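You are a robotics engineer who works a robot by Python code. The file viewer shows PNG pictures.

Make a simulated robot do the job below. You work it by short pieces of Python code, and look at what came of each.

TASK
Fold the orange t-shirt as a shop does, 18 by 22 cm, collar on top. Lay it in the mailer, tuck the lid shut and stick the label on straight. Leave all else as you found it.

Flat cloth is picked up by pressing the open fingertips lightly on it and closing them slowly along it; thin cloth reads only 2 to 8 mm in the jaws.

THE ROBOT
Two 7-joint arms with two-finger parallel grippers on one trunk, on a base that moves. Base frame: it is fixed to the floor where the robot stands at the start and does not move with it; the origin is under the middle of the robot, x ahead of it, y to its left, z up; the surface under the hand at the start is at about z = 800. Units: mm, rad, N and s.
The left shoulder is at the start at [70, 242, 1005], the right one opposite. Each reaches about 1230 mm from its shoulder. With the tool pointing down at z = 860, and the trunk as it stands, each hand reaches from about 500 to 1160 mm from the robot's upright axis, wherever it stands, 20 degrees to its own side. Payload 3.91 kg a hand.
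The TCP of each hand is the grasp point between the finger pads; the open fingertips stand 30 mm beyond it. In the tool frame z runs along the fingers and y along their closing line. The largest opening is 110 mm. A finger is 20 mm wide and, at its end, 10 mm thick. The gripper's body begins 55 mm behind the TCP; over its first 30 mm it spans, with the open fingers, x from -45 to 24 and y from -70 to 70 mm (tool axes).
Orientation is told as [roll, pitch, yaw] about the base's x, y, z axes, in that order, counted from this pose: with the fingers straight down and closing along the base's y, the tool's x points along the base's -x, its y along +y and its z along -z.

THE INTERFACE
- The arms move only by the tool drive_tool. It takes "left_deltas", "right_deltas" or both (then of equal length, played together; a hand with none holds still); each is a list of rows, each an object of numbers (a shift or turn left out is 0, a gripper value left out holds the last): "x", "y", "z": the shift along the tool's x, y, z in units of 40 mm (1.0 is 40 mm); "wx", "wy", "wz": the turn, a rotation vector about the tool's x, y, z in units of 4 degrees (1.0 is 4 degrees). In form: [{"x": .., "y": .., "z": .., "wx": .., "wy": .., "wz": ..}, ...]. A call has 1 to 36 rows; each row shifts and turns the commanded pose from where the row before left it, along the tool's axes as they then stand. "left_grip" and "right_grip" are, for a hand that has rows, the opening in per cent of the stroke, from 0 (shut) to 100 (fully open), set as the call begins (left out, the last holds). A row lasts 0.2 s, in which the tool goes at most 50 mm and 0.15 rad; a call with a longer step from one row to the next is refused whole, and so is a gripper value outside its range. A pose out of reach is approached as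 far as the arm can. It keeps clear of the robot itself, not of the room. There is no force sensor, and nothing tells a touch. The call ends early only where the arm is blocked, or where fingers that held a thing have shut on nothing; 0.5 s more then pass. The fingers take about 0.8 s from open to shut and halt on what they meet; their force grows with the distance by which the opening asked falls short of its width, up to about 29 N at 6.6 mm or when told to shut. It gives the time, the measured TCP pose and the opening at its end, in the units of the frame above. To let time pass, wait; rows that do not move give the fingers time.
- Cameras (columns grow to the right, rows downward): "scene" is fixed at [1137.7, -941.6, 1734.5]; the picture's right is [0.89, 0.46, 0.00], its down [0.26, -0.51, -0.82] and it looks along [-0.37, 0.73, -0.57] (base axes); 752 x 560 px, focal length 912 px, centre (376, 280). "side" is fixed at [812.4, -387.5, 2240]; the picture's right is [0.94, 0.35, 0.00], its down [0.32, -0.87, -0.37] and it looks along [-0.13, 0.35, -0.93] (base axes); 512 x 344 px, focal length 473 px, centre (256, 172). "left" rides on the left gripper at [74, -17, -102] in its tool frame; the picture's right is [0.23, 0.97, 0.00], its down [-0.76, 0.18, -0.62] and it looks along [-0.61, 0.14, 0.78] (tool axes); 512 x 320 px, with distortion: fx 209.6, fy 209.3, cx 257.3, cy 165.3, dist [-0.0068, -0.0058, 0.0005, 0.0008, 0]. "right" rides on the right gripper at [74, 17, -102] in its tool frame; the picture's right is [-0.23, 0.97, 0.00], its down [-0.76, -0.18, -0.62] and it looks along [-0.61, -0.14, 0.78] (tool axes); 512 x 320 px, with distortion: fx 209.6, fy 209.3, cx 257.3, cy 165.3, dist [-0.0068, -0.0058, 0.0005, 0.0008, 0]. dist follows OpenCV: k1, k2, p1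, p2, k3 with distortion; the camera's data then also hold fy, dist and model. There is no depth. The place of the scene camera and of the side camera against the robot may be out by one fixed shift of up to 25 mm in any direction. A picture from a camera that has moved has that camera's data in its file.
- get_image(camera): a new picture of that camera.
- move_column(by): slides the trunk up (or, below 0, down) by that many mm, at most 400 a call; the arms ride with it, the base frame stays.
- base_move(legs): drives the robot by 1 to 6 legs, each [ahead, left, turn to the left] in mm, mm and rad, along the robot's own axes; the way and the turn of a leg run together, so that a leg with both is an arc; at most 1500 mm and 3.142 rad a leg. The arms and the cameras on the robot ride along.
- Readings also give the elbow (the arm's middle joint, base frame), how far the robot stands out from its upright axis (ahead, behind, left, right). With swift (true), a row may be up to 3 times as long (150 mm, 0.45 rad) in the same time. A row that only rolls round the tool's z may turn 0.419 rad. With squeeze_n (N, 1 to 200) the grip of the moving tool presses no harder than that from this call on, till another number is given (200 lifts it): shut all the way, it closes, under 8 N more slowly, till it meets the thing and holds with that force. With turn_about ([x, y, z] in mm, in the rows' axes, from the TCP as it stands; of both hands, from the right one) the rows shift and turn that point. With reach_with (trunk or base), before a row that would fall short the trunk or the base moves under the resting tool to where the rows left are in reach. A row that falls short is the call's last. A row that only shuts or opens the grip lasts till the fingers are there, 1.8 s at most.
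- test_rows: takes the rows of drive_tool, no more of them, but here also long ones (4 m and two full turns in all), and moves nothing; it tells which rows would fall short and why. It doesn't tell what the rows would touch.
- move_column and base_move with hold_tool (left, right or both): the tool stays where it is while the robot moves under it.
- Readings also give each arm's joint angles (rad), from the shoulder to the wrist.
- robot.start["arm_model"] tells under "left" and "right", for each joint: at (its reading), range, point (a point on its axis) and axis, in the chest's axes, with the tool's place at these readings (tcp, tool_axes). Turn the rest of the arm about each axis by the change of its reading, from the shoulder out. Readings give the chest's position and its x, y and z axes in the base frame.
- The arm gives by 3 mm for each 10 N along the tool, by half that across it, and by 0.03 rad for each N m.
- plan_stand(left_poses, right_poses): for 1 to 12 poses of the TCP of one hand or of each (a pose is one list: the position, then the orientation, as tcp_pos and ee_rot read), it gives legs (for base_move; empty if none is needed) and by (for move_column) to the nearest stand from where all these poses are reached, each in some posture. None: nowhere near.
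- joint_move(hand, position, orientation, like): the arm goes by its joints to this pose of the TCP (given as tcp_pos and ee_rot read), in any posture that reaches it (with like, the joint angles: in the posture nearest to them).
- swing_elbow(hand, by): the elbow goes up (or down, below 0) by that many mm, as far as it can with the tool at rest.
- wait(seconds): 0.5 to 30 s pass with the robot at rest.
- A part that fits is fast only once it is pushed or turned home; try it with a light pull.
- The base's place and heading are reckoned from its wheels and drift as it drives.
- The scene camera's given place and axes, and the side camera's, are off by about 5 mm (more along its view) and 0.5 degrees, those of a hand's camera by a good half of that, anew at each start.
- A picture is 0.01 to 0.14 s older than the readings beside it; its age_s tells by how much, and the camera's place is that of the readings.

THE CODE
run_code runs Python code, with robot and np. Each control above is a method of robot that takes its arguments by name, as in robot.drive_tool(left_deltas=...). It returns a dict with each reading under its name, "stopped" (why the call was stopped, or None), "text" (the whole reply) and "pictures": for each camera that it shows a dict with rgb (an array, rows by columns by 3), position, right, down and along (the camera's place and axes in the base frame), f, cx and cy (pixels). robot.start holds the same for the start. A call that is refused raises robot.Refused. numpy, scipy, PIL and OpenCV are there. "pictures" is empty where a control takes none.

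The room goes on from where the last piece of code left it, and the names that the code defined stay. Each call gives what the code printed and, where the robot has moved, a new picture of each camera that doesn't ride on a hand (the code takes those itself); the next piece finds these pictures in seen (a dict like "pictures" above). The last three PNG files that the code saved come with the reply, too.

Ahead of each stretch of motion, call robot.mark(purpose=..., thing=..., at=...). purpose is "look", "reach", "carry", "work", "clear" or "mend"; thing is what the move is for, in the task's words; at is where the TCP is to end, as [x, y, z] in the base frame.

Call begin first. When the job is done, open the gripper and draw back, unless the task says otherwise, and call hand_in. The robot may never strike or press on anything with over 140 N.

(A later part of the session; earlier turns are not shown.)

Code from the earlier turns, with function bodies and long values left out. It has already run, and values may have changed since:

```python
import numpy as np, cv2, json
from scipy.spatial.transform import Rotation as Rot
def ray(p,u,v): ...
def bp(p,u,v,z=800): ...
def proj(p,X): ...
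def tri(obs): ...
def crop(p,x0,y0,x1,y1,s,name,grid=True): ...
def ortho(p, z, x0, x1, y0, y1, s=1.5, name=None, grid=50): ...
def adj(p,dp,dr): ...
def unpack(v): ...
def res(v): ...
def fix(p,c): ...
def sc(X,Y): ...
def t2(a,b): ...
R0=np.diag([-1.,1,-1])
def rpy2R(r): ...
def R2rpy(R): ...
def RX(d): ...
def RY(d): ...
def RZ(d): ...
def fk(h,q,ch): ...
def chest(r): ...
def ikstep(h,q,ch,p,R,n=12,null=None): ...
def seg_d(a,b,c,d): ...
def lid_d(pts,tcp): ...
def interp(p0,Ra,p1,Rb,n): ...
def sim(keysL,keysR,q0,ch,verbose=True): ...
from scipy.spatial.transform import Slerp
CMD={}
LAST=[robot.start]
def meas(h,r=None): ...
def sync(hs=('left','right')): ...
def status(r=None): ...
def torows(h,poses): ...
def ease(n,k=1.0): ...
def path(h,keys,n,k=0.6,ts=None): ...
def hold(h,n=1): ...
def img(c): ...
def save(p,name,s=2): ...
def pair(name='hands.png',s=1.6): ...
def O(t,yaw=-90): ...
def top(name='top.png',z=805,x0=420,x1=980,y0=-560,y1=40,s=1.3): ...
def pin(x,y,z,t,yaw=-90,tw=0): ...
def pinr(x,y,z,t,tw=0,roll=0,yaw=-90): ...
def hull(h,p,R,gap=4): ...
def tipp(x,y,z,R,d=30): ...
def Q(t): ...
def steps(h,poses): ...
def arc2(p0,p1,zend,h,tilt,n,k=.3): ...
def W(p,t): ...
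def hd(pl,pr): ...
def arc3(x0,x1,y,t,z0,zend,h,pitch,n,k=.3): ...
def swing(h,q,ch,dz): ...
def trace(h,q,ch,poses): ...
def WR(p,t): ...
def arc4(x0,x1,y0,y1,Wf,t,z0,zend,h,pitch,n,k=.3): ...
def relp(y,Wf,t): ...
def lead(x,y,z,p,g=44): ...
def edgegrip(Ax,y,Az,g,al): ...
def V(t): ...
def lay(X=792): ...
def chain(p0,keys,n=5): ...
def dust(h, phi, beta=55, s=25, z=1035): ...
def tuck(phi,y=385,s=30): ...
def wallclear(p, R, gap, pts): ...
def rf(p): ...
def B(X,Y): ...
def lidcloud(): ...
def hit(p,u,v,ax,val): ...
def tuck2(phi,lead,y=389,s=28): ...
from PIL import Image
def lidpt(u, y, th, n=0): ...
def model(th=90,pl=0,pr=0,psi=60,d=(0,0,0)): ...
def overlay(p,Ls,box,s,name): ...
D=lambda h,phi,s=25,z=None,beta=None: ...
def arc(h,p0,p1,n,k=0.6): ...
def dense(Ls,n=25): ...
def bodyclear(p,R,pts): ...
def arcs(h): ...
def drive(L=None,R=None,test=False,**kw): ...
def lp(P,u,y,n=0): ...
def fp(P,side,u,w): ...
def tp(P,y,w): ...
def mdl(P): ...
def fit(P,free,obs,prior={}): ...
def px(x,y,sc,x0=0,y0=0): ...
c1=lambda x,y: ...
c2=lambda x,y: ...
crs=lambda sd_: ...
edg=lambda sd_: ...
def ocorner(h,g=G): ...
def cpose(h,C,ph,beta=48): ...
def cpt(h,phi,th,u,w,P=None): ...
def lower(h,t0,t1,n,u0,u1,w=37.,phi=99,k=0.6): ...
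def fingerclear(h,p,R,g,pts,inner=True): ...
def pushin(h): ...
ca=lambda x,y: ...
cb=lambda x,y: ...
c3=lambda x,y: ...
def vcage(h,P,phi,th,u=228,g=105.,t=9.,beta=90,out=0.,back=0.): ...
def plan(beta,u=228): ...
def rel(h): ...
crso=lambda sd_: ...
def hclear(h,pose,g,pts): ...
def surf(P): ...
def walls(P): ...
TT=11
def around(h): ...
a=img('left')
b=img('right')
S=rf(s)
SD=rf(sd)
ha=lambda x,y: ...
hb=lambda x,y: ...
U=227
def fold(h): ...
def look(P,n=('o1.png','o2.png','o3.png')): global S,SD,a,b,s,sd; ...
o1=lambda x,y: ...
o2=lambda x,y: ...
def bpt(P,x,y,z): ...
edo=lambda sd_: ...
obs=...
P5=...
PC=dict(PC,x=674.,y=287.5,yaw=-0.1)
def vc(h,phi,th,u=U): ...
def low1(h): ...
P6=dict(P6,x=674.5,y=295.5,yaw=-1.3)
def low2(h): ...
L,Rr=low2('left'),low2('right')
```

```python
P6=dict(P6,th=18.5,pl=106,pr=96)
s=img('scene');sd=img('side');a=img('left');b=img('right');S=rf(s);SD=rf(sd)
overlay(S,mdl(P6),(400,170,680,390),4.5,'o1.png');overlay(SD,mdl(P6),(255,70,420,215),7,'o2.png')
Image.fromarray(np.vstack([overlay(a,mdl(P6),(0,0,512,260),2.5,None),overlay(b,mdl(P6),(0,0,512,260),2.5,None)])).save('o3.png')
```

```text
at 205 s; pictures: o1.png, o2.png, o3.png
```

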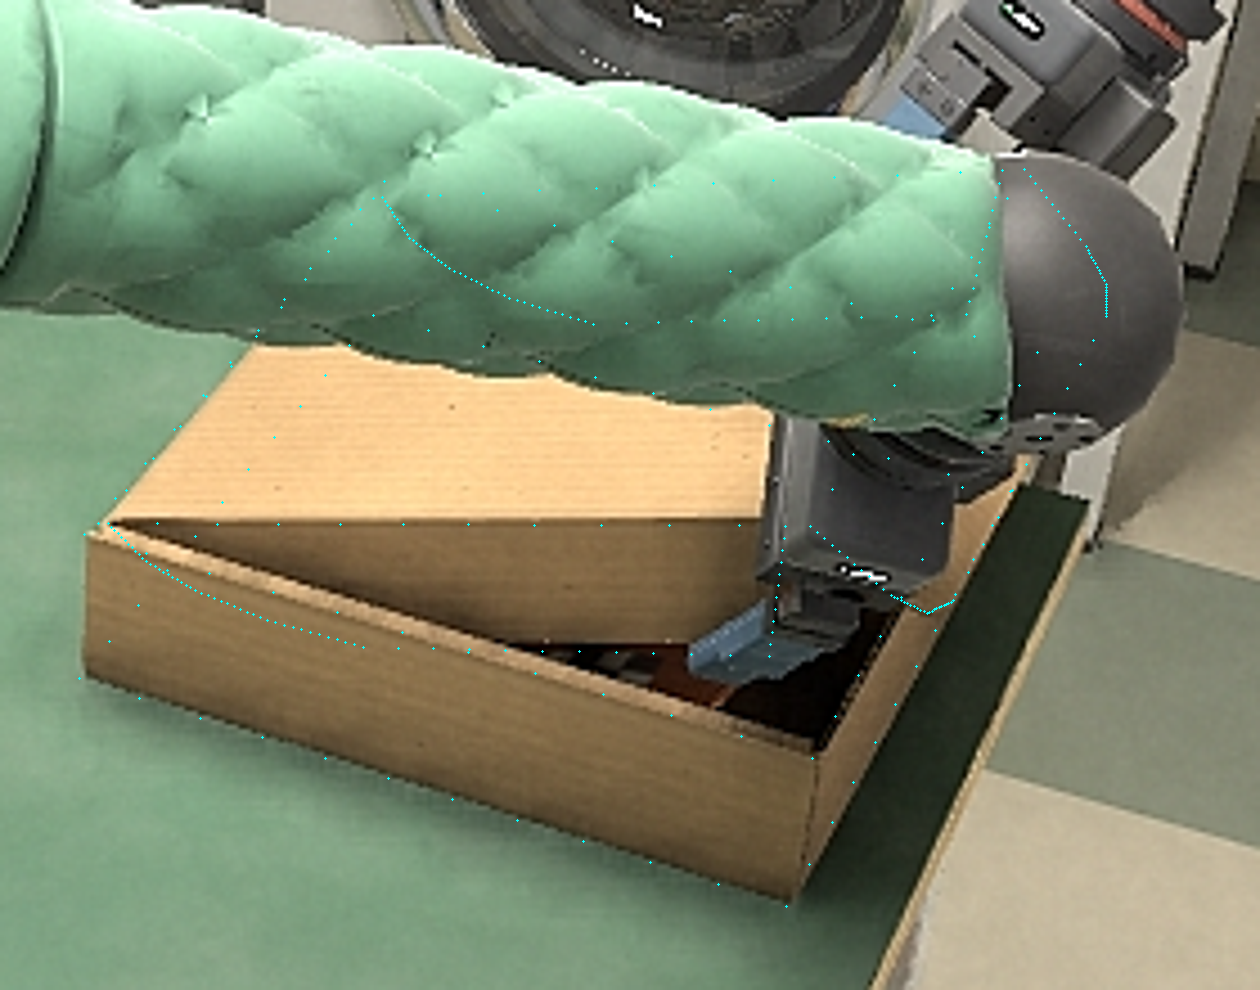

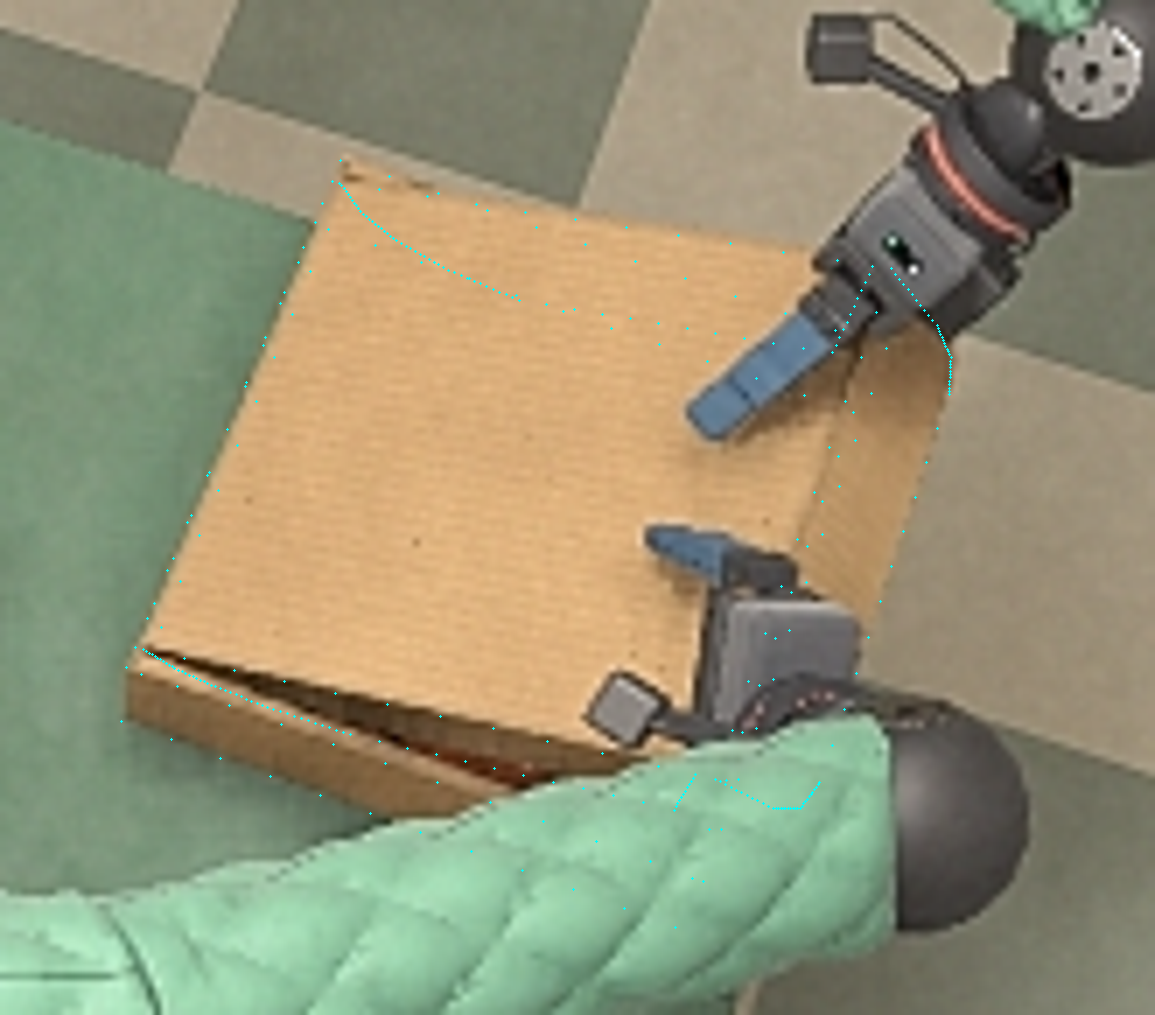

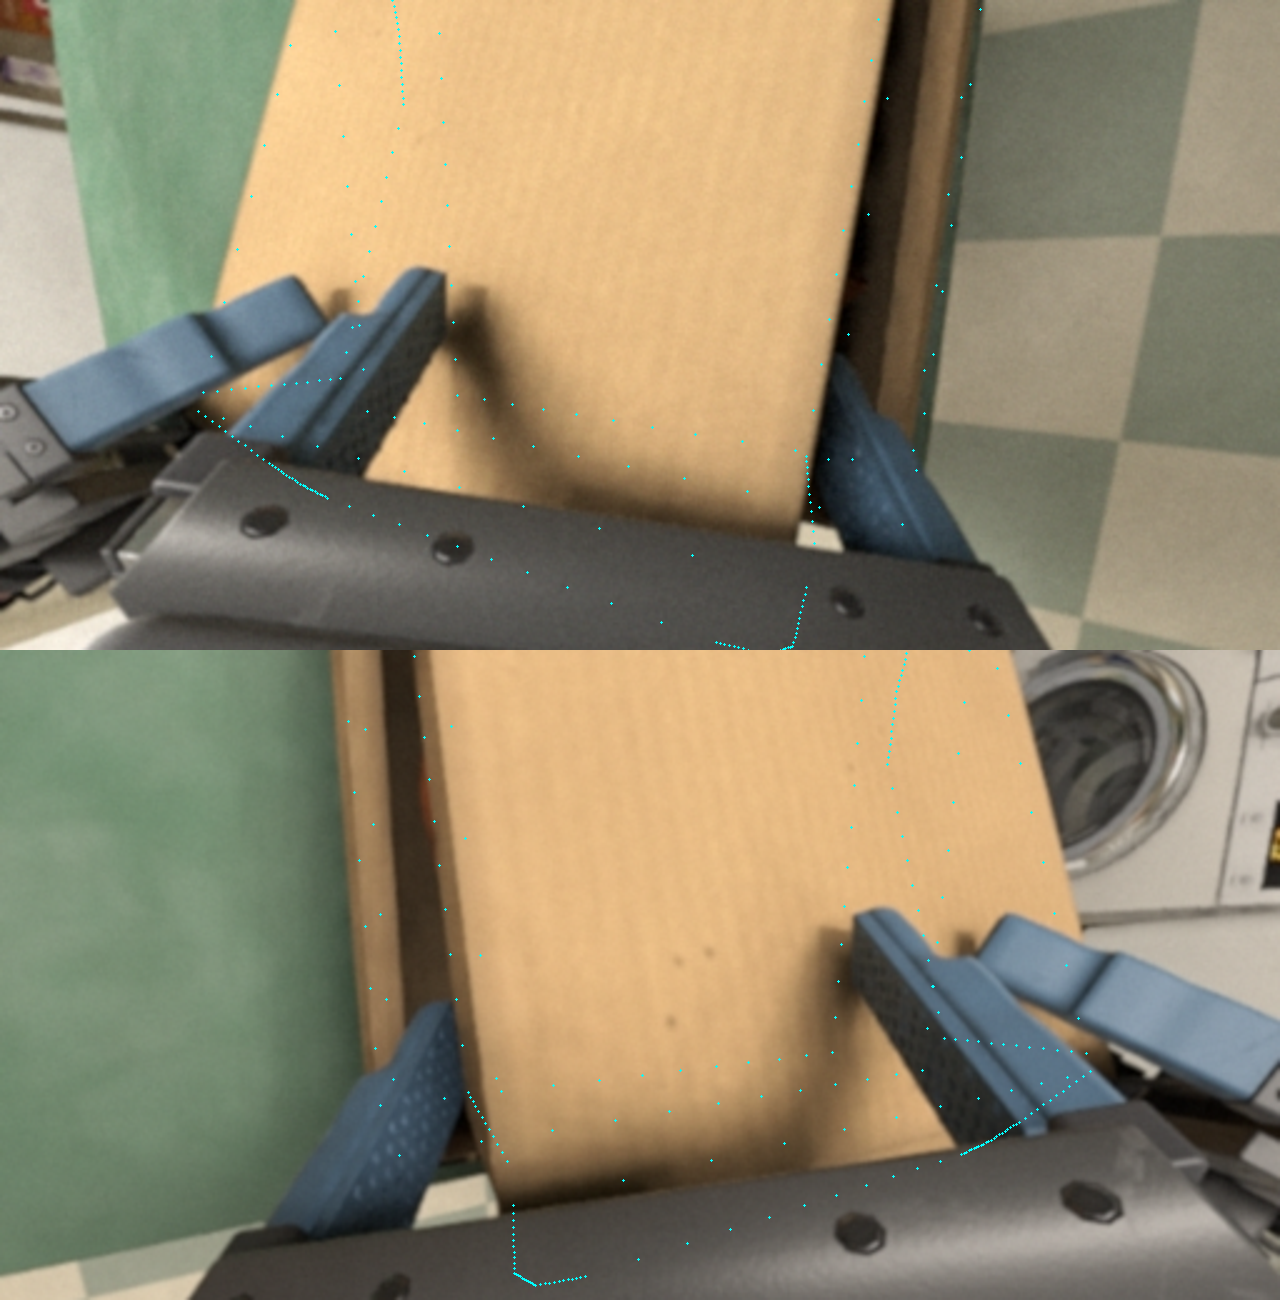

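```python
nrm=np.array([-np.sin(np.radians(18.5)),0,np.cos(np.radians(18.5))])
def rel(h):
    sg=1 if h=='left' else -1;p,R=CMD[h];e=np.array([0,sg,0.])
    return path(h,[(p+e*(17 if sg>0 else 13)+nrm*2.5,R),(p+e*30+nrm*8,R),(p+e*42+nrm*18,R)],6,k=0.4,ts=[2,3.2,4.2])
L,Rr=rel('left'),rel('right')
for l,r_ in zip(L,Rr): print(hclear('left',l,105,walls(P6))[0],hclear('right',r_,105,walls(P6))[0])
robot.mark(purpose='clear',thing='side flaps of the mailer lid',at=[float(v) for v in Rr[-1][0]])
drive(L,Rr)
P6=dict(P6,th=18.5,pl=88,pr=88)
s=img('scene');sd=img('side');a=img('left');b=img('right');S=rf(s);SD=rf(sd)
overlay(S,mdl(P6),(400,170,680,390),4.5,'o1.png');overlay(SD,mdl(P6),(255,70,420,215),7,'o2.png')
Image.fromarray(np.vstack([overlay(a,mdl(P6),(0,0,512,260),2.5,None),overlay(b,mdl(P6),(0,0,512,260),2.5,None)])).save('o3.png')
```

```text
9.8 7.0
7.0 5.2
6.6 6.5
9.9 12.2
17.9 22.1
26.5 30.6
t 206.9 stopped None base [14.8, 264.9, -0.008] chest [29.5, 262.7, 1280.2]
  left [894.2 415.7 950.2] [-0.648, 0.269, -0.442] gap 103.7 | off cmd [-0.5 -0.2  1. ] [ 0. -0.  0.] | elbow [562.0, 761.0, 1251.0] [1.529, 0.569, -1.848, 1.215, 2.334, -1.417, 0.134]
  right [894.5 157.5 949.6] [0.658, 0.263, 0.442] gap 104.6 | off cmd [-0.8  0.2  0.3] [ 0.1  0.  -0.1] | elbow [573.0, -208.0, 1246.0] [1.52, 0.489, -1.838, 1.19, 2.342, -1.393, 0.166]
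at 207 s; pictures: scene, side, o1.png, o2.png, o3.png
```

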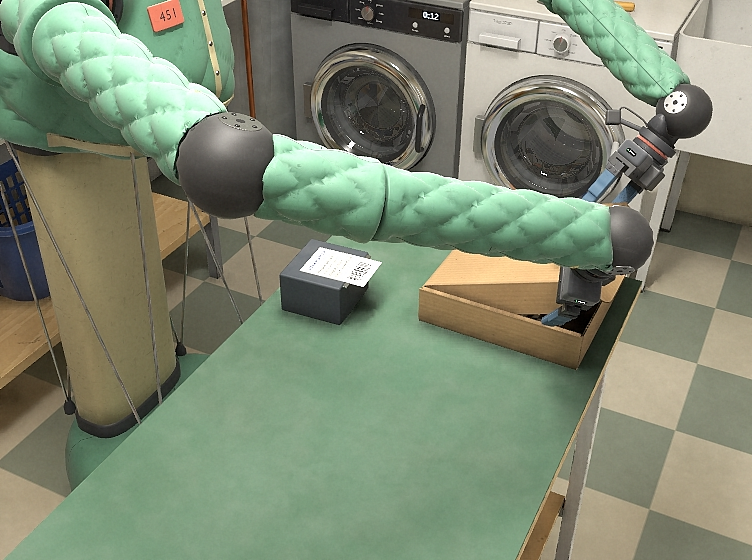

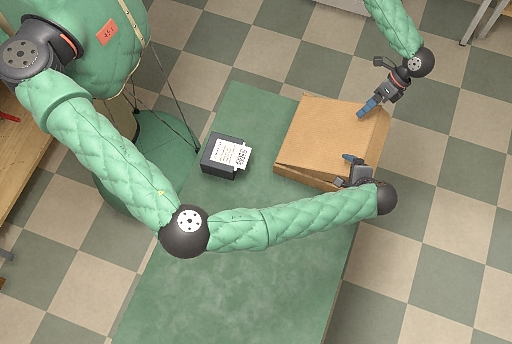

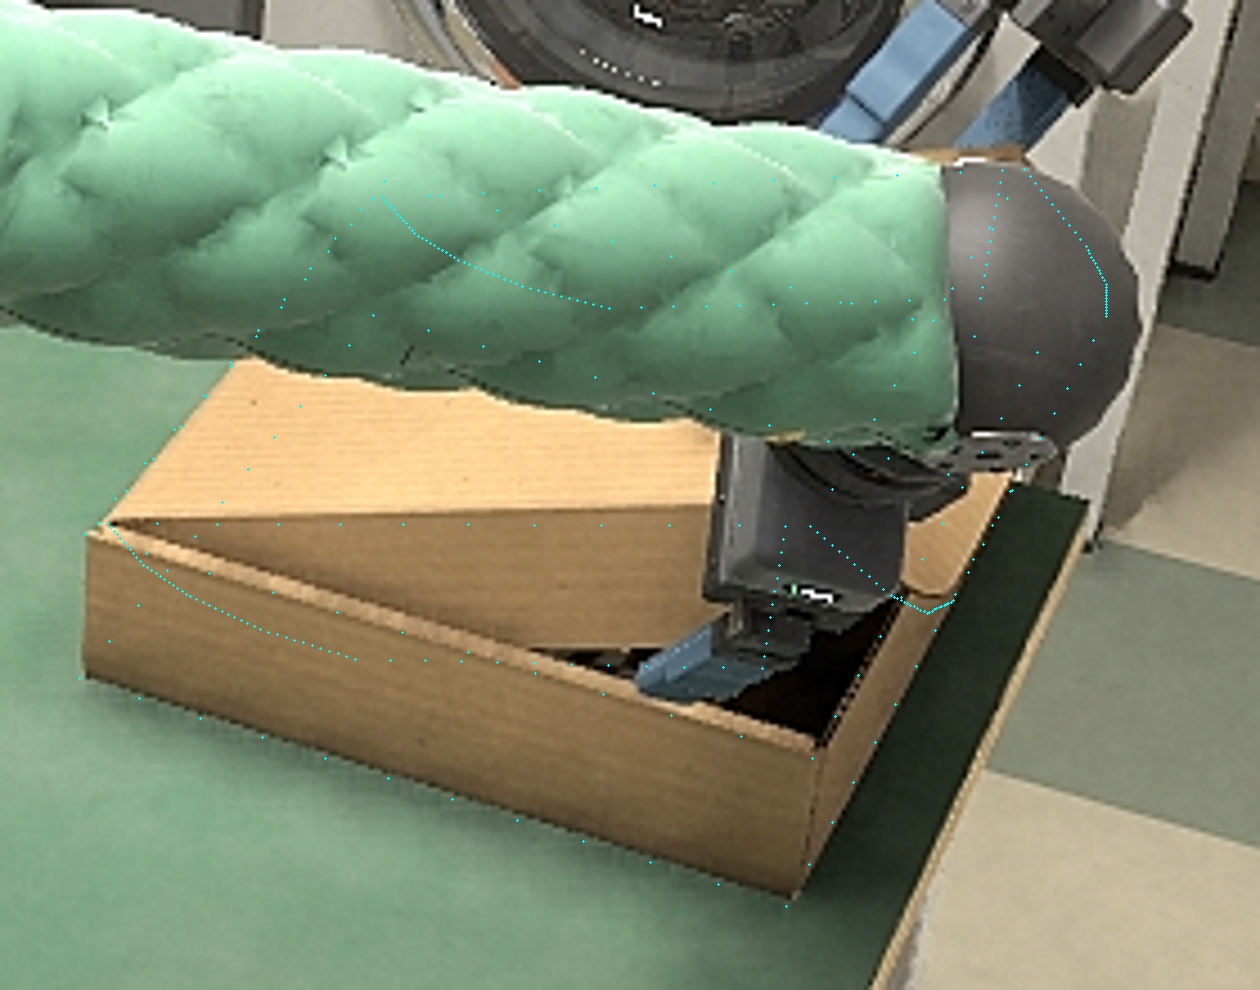

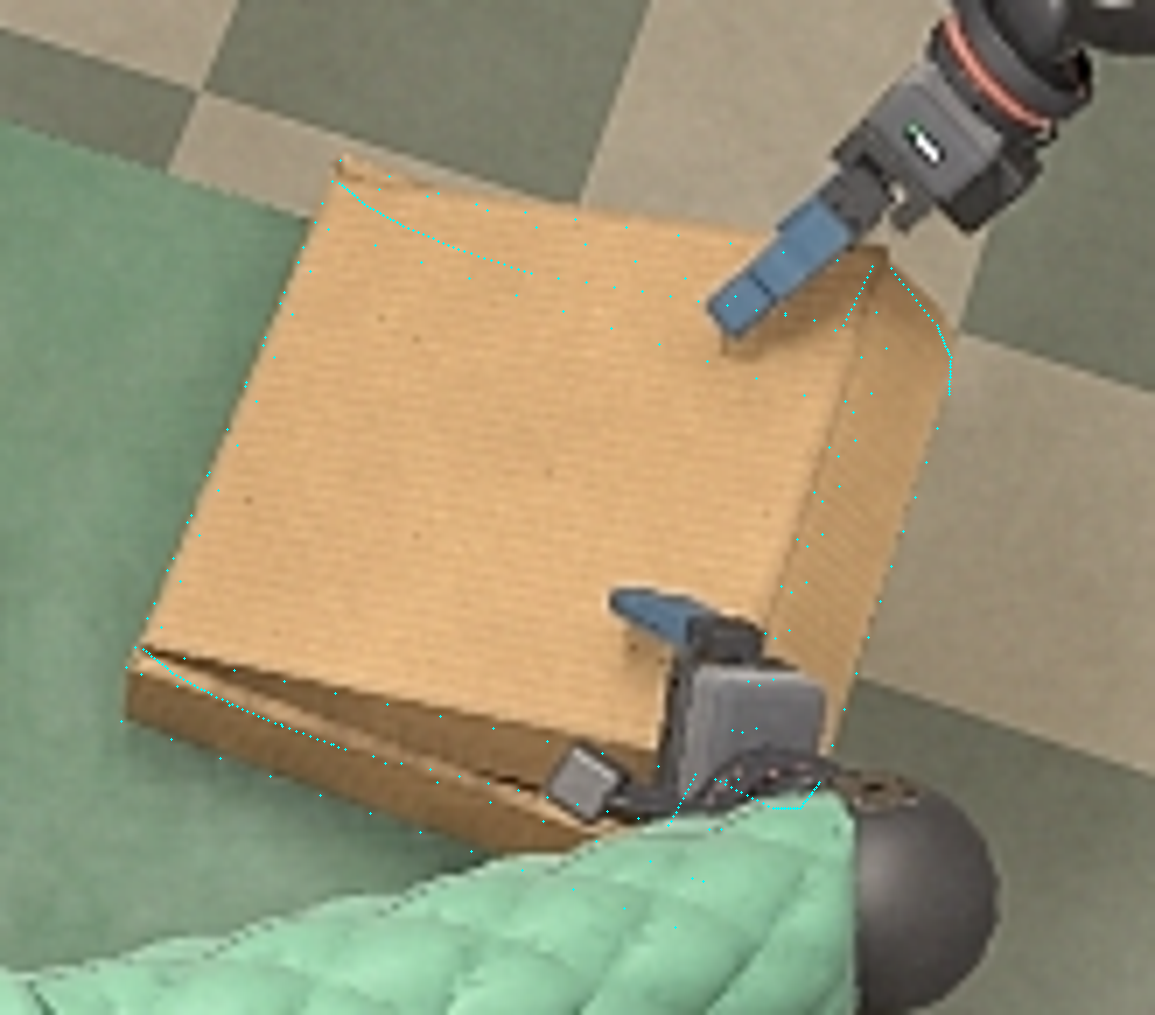

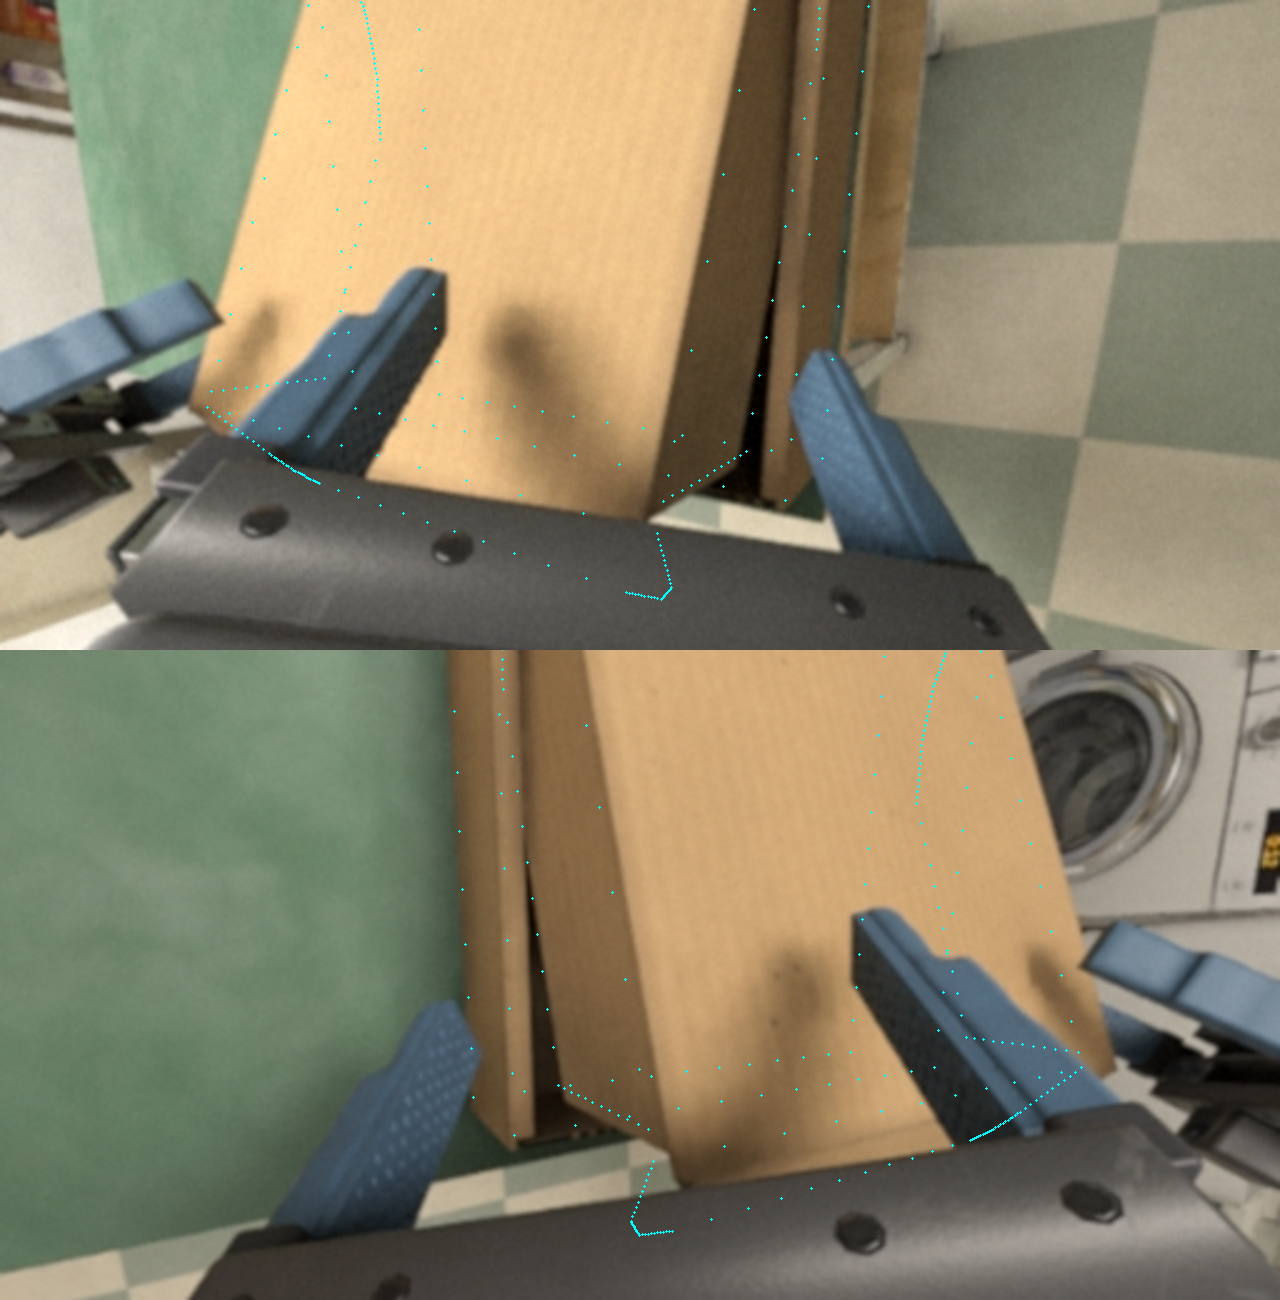

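```python
o1=lambda x,y:px(x,y,4.5,400,170);o2=lambda x,y:px(x,y,7,255,70)
tipl=lambda P:[tp(P,-100,P['lt']),tp(P,100,P['lt'])];tcr=lambda P:[lp(P,P['ll'],y,-1.5) for y in(-120,120)]
obs=[(S,o1(85,674),lambda P:bpt(P,0,-P['bw'],801)),(S,o1(795,900),lambda P:bpt(P,P['bl'],-P['bw'],801)),(S,o1(815,750),lambda P:bpt(P,P['bl'],-P['bw'],P['zt'])),(S,o1(87,535),lambda P:bpt(P,0,-P['bw'],P['zt'])),
(S,o1(115,520),crso('right')),(S,o1(715,503),crso('right')),(S,o1(540,650),edo('right')),(S,o1(660,645),edo('right')),(S,o1(1022,146),lambda P:lp(P,P['ll']+1,P['hw'],-1.5)),(S,o1(968,575),tipl),(S,o1(1005,485),tipl),
(SD,o2(343,158),lambda P:bpt(P,0,P['bw'],P['zt'])),(SD,o2(127,668),lambda P:bpt(P,0,-P['bw'],P['zt'])),(SD,o2(886,248),lambda P:lp(P,P['ll']+1,P['hw'],-1.5)),(SD,o2(800,510),tcr),(SD,o2(765,620),tcr),(SD,o2(945,400),tipl),(SD,o2(840,730),tipl),
(a,ha(750,5),crso('left')),(a,ha(648,515),crso('left')),(a,ha(304,5),crso('right')),(a,ha(192,395),crso('right')),(a,ha(778,250),edo('left')),(a,ha(738,455),edo('left')),(a,ha(778,507),lambda P:bpt(P,P['bl'],P['bw'],P['zt'])),
(b,hb(585,660),crso('right')),(b,hb(667,1140),crso('right')),(b,hb(530,870),edo('right')),(b,hb(566,1095),edo('right')),(b,hb(1003,655),crso('left')),(b,hb(1114,1070),lambda P:lp(P,P['ll']+1,P['hw'],-1.5)),(b,hb(513,1150),lambda P:bpt(P,P['bl'],-P['bw'],P['zt']))]
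P7=fit(dict(P6,th=20),['x','y','yaw','th','pl','pr','psi','ll','bl','zh'],obs,prior={'ll':(267,1),'bl':(269.5,1),'zh':(864.5,1)})
def K(P,th): return lp(dict(P,th=th),P['ll'],0)
GT=44.
def tuckpose(P,psi,th,s_=33.,yo=0.,p=30.,t=-20.,off=0.,sh=(0,0,0)):
    Q_=dict(P,th=th,psi=psi);g=np.radians(psi-th)
    Fc=tp(Q_,yo,s_)+RZ(P['yaw'])@np.array([np.sin(g),0,np.cos(g)])*(1.5+off)+np.array(sh)
    R=RZ(P['yaw'])@W(-p,t)
    sg=1 if R[0,1]>0 else -1
    lead=np.array([-8*np.sign(R[2,0]) if abs(t)>5 else 0,sg*GT/2,29.5])
    return (Fc-R@lead,R)
def block(P,gap=0.,z=826.,yo=0.):
    R=RZ(P['yaw'])@RY(-15)@R0
    c=bpt(P,-gap,yo,z);return (c-R@np.array([-9.5,0,29.5]),R)
print(W(-30,0).round(2),block(P7)[1].round(2))
r=LAST[0];ch=chest(r)
for t in(0,-15,-25):
    pre=tuckpose(P7,P7['psi'],P7['th'],t=t,off=14)
    PL=path('left',[pre],12)+[tuckpose(P7,ps,th,t=t) for ps,th in((57,20),(75,19),(92,18),(108,16),(106,10))]+[tuckpose(P7,100,10,t=t,sh=(14,0,-35))]
    T=trace('left',np.array(r['left_joint angles']),ch,PL)
    print(t);[print('  ',PL[i][0].round(),T[i][0].round(2),round(T[i][1],1),T[i][2].round()) for i in(11,15,17)]
    drive(PL,None,test=True)
```

```text
{'x': 676.2, 'y': 295.6, 'yaw': -1.2, 'th': 20.1, 'pl': 89.7, 'pr': 88.5, 'psi': 54.6, 'll': 266.8, 'bl': 270.6, 'zh': 865.3} res [-0.3  1.3  0.3  1.9  1.5  2.2  0.5  0.1  0.4  0.1 -0.3 -1.3  0.9 -0.4
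  1.6 -0.7  0.1  0.4  0.5  0.   1.3  1.1 -0.6 -0.2 -0.8 -0.2 -0.5 -0.5
 -1.7 -2.3 -0.4  0.4  3.1  0.1  0.2  0.8  0.5 -0.  -3.6 -3.  -0.4  1.1
 -2.9 -0.2  1.1  0.8]
[[-0.    0.87 -0.5 ]
 [ 1.    0.    0.  ]
 [ 0.   -0.5  -0.87]] [[-0.97  0.02  0.26]
 [ 0.02  1.   -0.01]
 [-0.26  0.   -0.97]]
0
   [958. 290. 988.] [ 1.54  0.14 -1.85  0.76  2.05 -1.79 -0.98] 0.2 [ 633.  540. 1254.]
   [929. 290. 942.] [ 1.51  0.19 -1.86  0.89  2.04 -1.71 -0.92] 0.0 [ 630.  568. 1236.]
   [950. 290. 880.] [ 1.43  0.1  -1.88  0.68  2.01 -1.71 -1.03] 0.0 [ 628.  521. 1193.]
every row is in reach
-15
   [959. 289. 989.] [ 1.5   0.23 -1.74  0.83  2.15 -1.67 -0.94] 0.1 [ 627.  587. 1237.]
   [929. 290. 943.] [ 1.47  0.28 -1.76  0.94  2.14 -1.59 -0.9 ] 0.2 [ 620.  613. 1217.]
   [951. 290. 881.] [ 1.4   0.19 -1.77  0.75  2.12 -1.6  -1.01] 0.0 [ 622.  568. 1179.]
every row is in reach
-25
   [959. 295. 988.] [ 1.47  0.29 -1.67  0.88  2.22 -1.59 -0.92] 0.1 [ 619.  620. 1220.]
   [929. 295. 943.] [ 1.43  0.34 -1.69  0.98  2.2  -1.51 -0.9 ] 0.2 [ 610.  645. 1199.]
   [951. 295. 881.] [ 1.36  0.26 -1.7   0.8   2.19 -1.52 -1.01] 0.0 [ 614.  602. 1165.]
every row is in reach
at 207 s; pictures: scene, side
```

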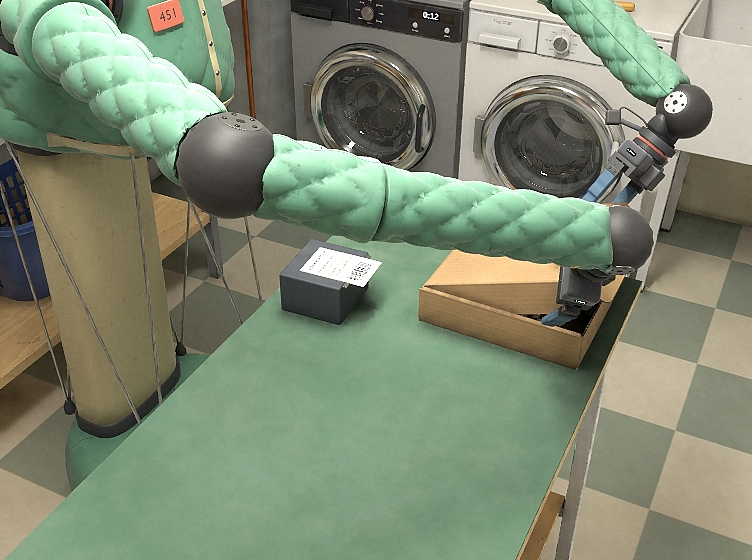

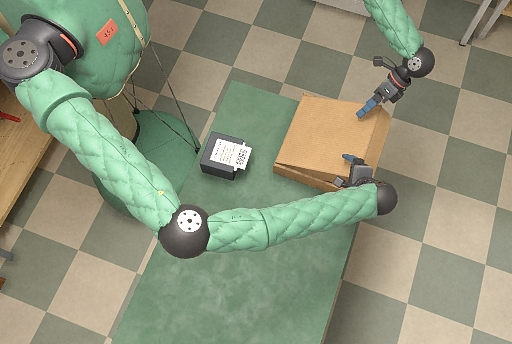

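```python
def lidcloud(P):
    pts=[lp(P,u,y,-1.5) for u in np.arange(0,P['ll']+1,5) for y in np.linspace(-P['hw'],P['hw'],53)]
    pts+=[fp(P,sd_,u,w) for sd_ in('left','right') for u in np.arange(120,244,4) for w in np.linspace(0,P['wd'],12)]
    pts+=[tp(P,y,w) for y in np.linspace(-P['hw'],P['hw'],80) for w in np.linspace(0,P['lt'],20)]
    pts+=[bpt(P,0,y,z) for y in np.linspace(-P['bw'],P['bw'],80) for z in np.arange(802,866,3)]
    return np.vstack([pts,walls(P)])
PRN=np.array([[x,y,877] for x in np.arange(452,563,6) for y in np.arange(77,203,6)]+[[x,y,877] for x in np.arange(560,600,4) for y in np.arange(104,186,4)],float)
PC=dict(P7)
preL=tuckpose(PC,PC['psi'],PC['th'],t=0,off=14,yo=0)
pl,Rl=CMD['left'];sl=Slerp([0,1],Rot.from_matrix([Rl,preL[1]]))
L=path('left',[(pl+np.array([10,8,48]),sl(0.2).as_matrix()),(np.array([945,365,1018.]),sl(0.7).as_matrix()),preL],14,k=0.5)
preR=block(PC,gap=7);pr,Rr0=CMD['right'];sr=Slerp([0,1],Rot.from_matrix([Rr0,preR[1]]))
Rr=path('right',[(pr+np.array([-50,-8,32]),sr(0.25).as_matrix()),(np.array([735,235,972.]),sr(0.8).as_matrix()),(preR[0]+np.array([-6,-6,72]),preR[1]),preR],14,k=0.5)
print(steps('left',L),steps('right',Rr))
pts=lidcloud(PC);mn=99
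for l,r_ in zip(L,Rr):
    cl=hclear('left',l,104,pts);cr=hclear('right',r_,105,pts);cp=hclear('right',r_,105,PRN);mn=min(mn,*cl,*cr,*cp)
    print(l[0].round(),np.array(cl),r_[0].round(),np.array(cr),min(cp),round(hd(l,r_)))
drive(L,Rr,test=True);print(mn)
```

```text
0.71 0.87
[897. 419. 962.] [21.3 24.8 44. ] [883. 153. 960.] [33.1 23.4 47. ] 271.8 184
[899. 422. 978.] [23.3 40.7 58. ] [866. 150. 973.] [39.4 37.4 58. ] 261.2 192
[903. 424. 993.] [24.3 55.1 72. ] [847. 149. 981.] [44.2 46.9 70. ] 246.7 200
[ 907.  423. 1000.] [24.3 62.  79. ] [825. 155. 981.] [43.  49.1 79. ] 227.8 201
[ 914.  419. 1006.] [15.7 66.8 85. ] [801. 172. 980.] [32.8 50.8 88. ] 208.5 186
[ 922.  410. 1011.] [ 6.1 70.1 91. ] [776. 197. 977.] [ 25.7  52.1 100. ] 185.7 170
[ 930.  398. 1014.] [11.3 72.  96. ] [750. 223. 974.] [ 32.6  53.2 110. ] 161.5 166
[ 937.  384. 1017.] [ 18.3  72.5 101. ] [721. 244. 969.] [ 42.  55. 122.] 134.3 176
[ 944.  369. 1018.] [ 25.4  71.8 107. ] [685. 265. 957.] [ 46.1  54.2 128. ] 99.4 198
[ 948.  354. 1016.] [ 29.2  68.9 112. ] [656. 282. 940.] [ 42.9  46.6 126. ] 74.1 222
[ 952.  337. 1010.] [ 28.3  61.8 111. ] [646. 291. 922.] [ 31.  31. 114.] 66.0 234
[ 955.  319. 1002.] [ 25.   52.9 107. ] [647. 294. 898.] [12.5 12.5 92. ] 60.1 237
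[957. 302. 994.] [ 20.9  44.2 102. ] [649. 296. 873.] [ 9.8  9.8 68. ] 58.3 240
[958. 290. 988.] [18.7 37.1 97. ] [652. 296. 852.] [ 6.4  6.4 47. ] 57.3 241
every row is in reach
6.1
at 207 s; pictures: scene, side
```

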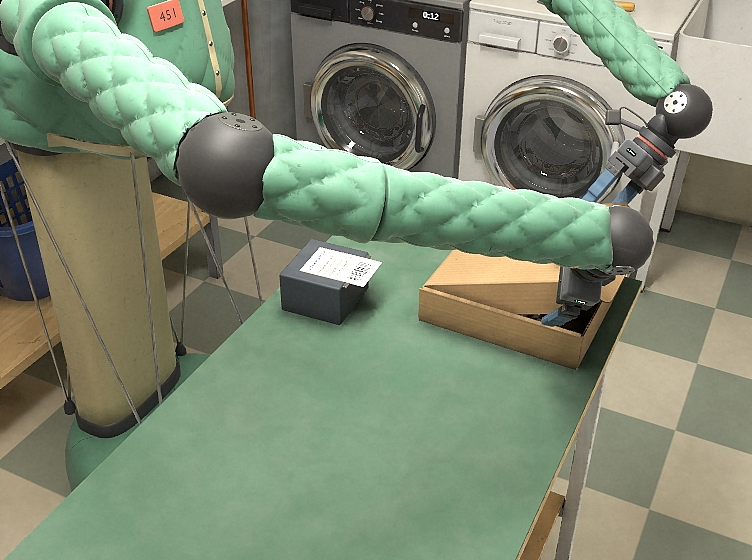

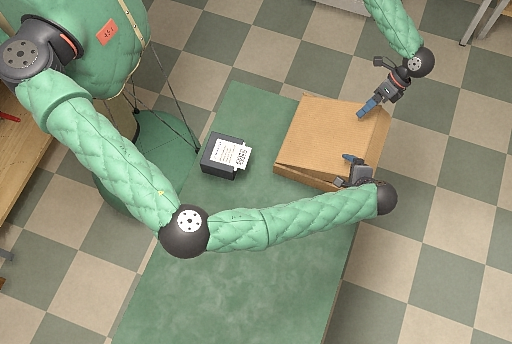

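```python
L=path('left',[(pl+np.array([14,8,60]),sl(0.25).as_matrix()),(np.array([950,365,1024.]),sl(0.75).as_matrix()),preL],14,k=0.5)
print(steps('left',L),[min(hclear('left',l,104,pts)) for l in L])
assert min(min(hclear('left',l,104,pts)) for l in L)>13
robot.mark(purpose='reach',thing='tuck flap of the mailer lid',at=[float(v) for v in preL[0]])
drive(L,Rr)
def look2(P):
    global s,sd,a,b,S,SD
    s=img('scene');sd=img('side');a=img('left');b=img('right');S=rf(s);SD=rf(sd)
    overlay(S,mdl(P),(400,170,680,390),4.5,'o1.png');overlay(SD,mdl(P),(255,70,420,215),7,'o2.png')
    Image.fromarray(np.vstack([overlay(a,mdl(P),(0,0,512,260),2.5,None),overlay(b,mdl(P),(0,0,512,260),2.5,None)])).save('o3.png')
look2(PC)
```

```text
0.71 [np.float64(21.2), np.float64(22.9), np.float64(24.6), np.float64(22.6), np.float64(18.3), np.float64(14.1), np.float64(18.3), np.float64(23.7), np.float64(31.2), np.float64(36.5), np.float64(35.6), np.float64(29.9), np.float64(23.1), np.float64(18.7)]
t 210.8 stopped None base [14.8, 264.9, -0.008] chest [29.5, 261.9, 1279.9]
  left [958.  288.4 988.5] [-0.525, 0.0, -1.593] gap 103.7 | off cmd [-0.3 -1.2  0.6] [ 0.   0.1 -0. ] | elbow [626.0, 553.0, 1260.0] [1.55, 0.166, -1.824, 0.817, 2.03, -1.789, -0.944]
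  right [651.8 296.1 853.4] [0.003, -0.258, -0.024] gap 104.6 | off cmd [-0.6 -0.   1.4] [ 0.2  0.2 -0.1] | elbow [605.0, -109.0, 1337.0] [1.721, 0.284, -2.227, 1.998, 1.124, -1.016, 1.897]
at 211 s; pictures: scene, side, o1.png, o2.png, o3.png
```

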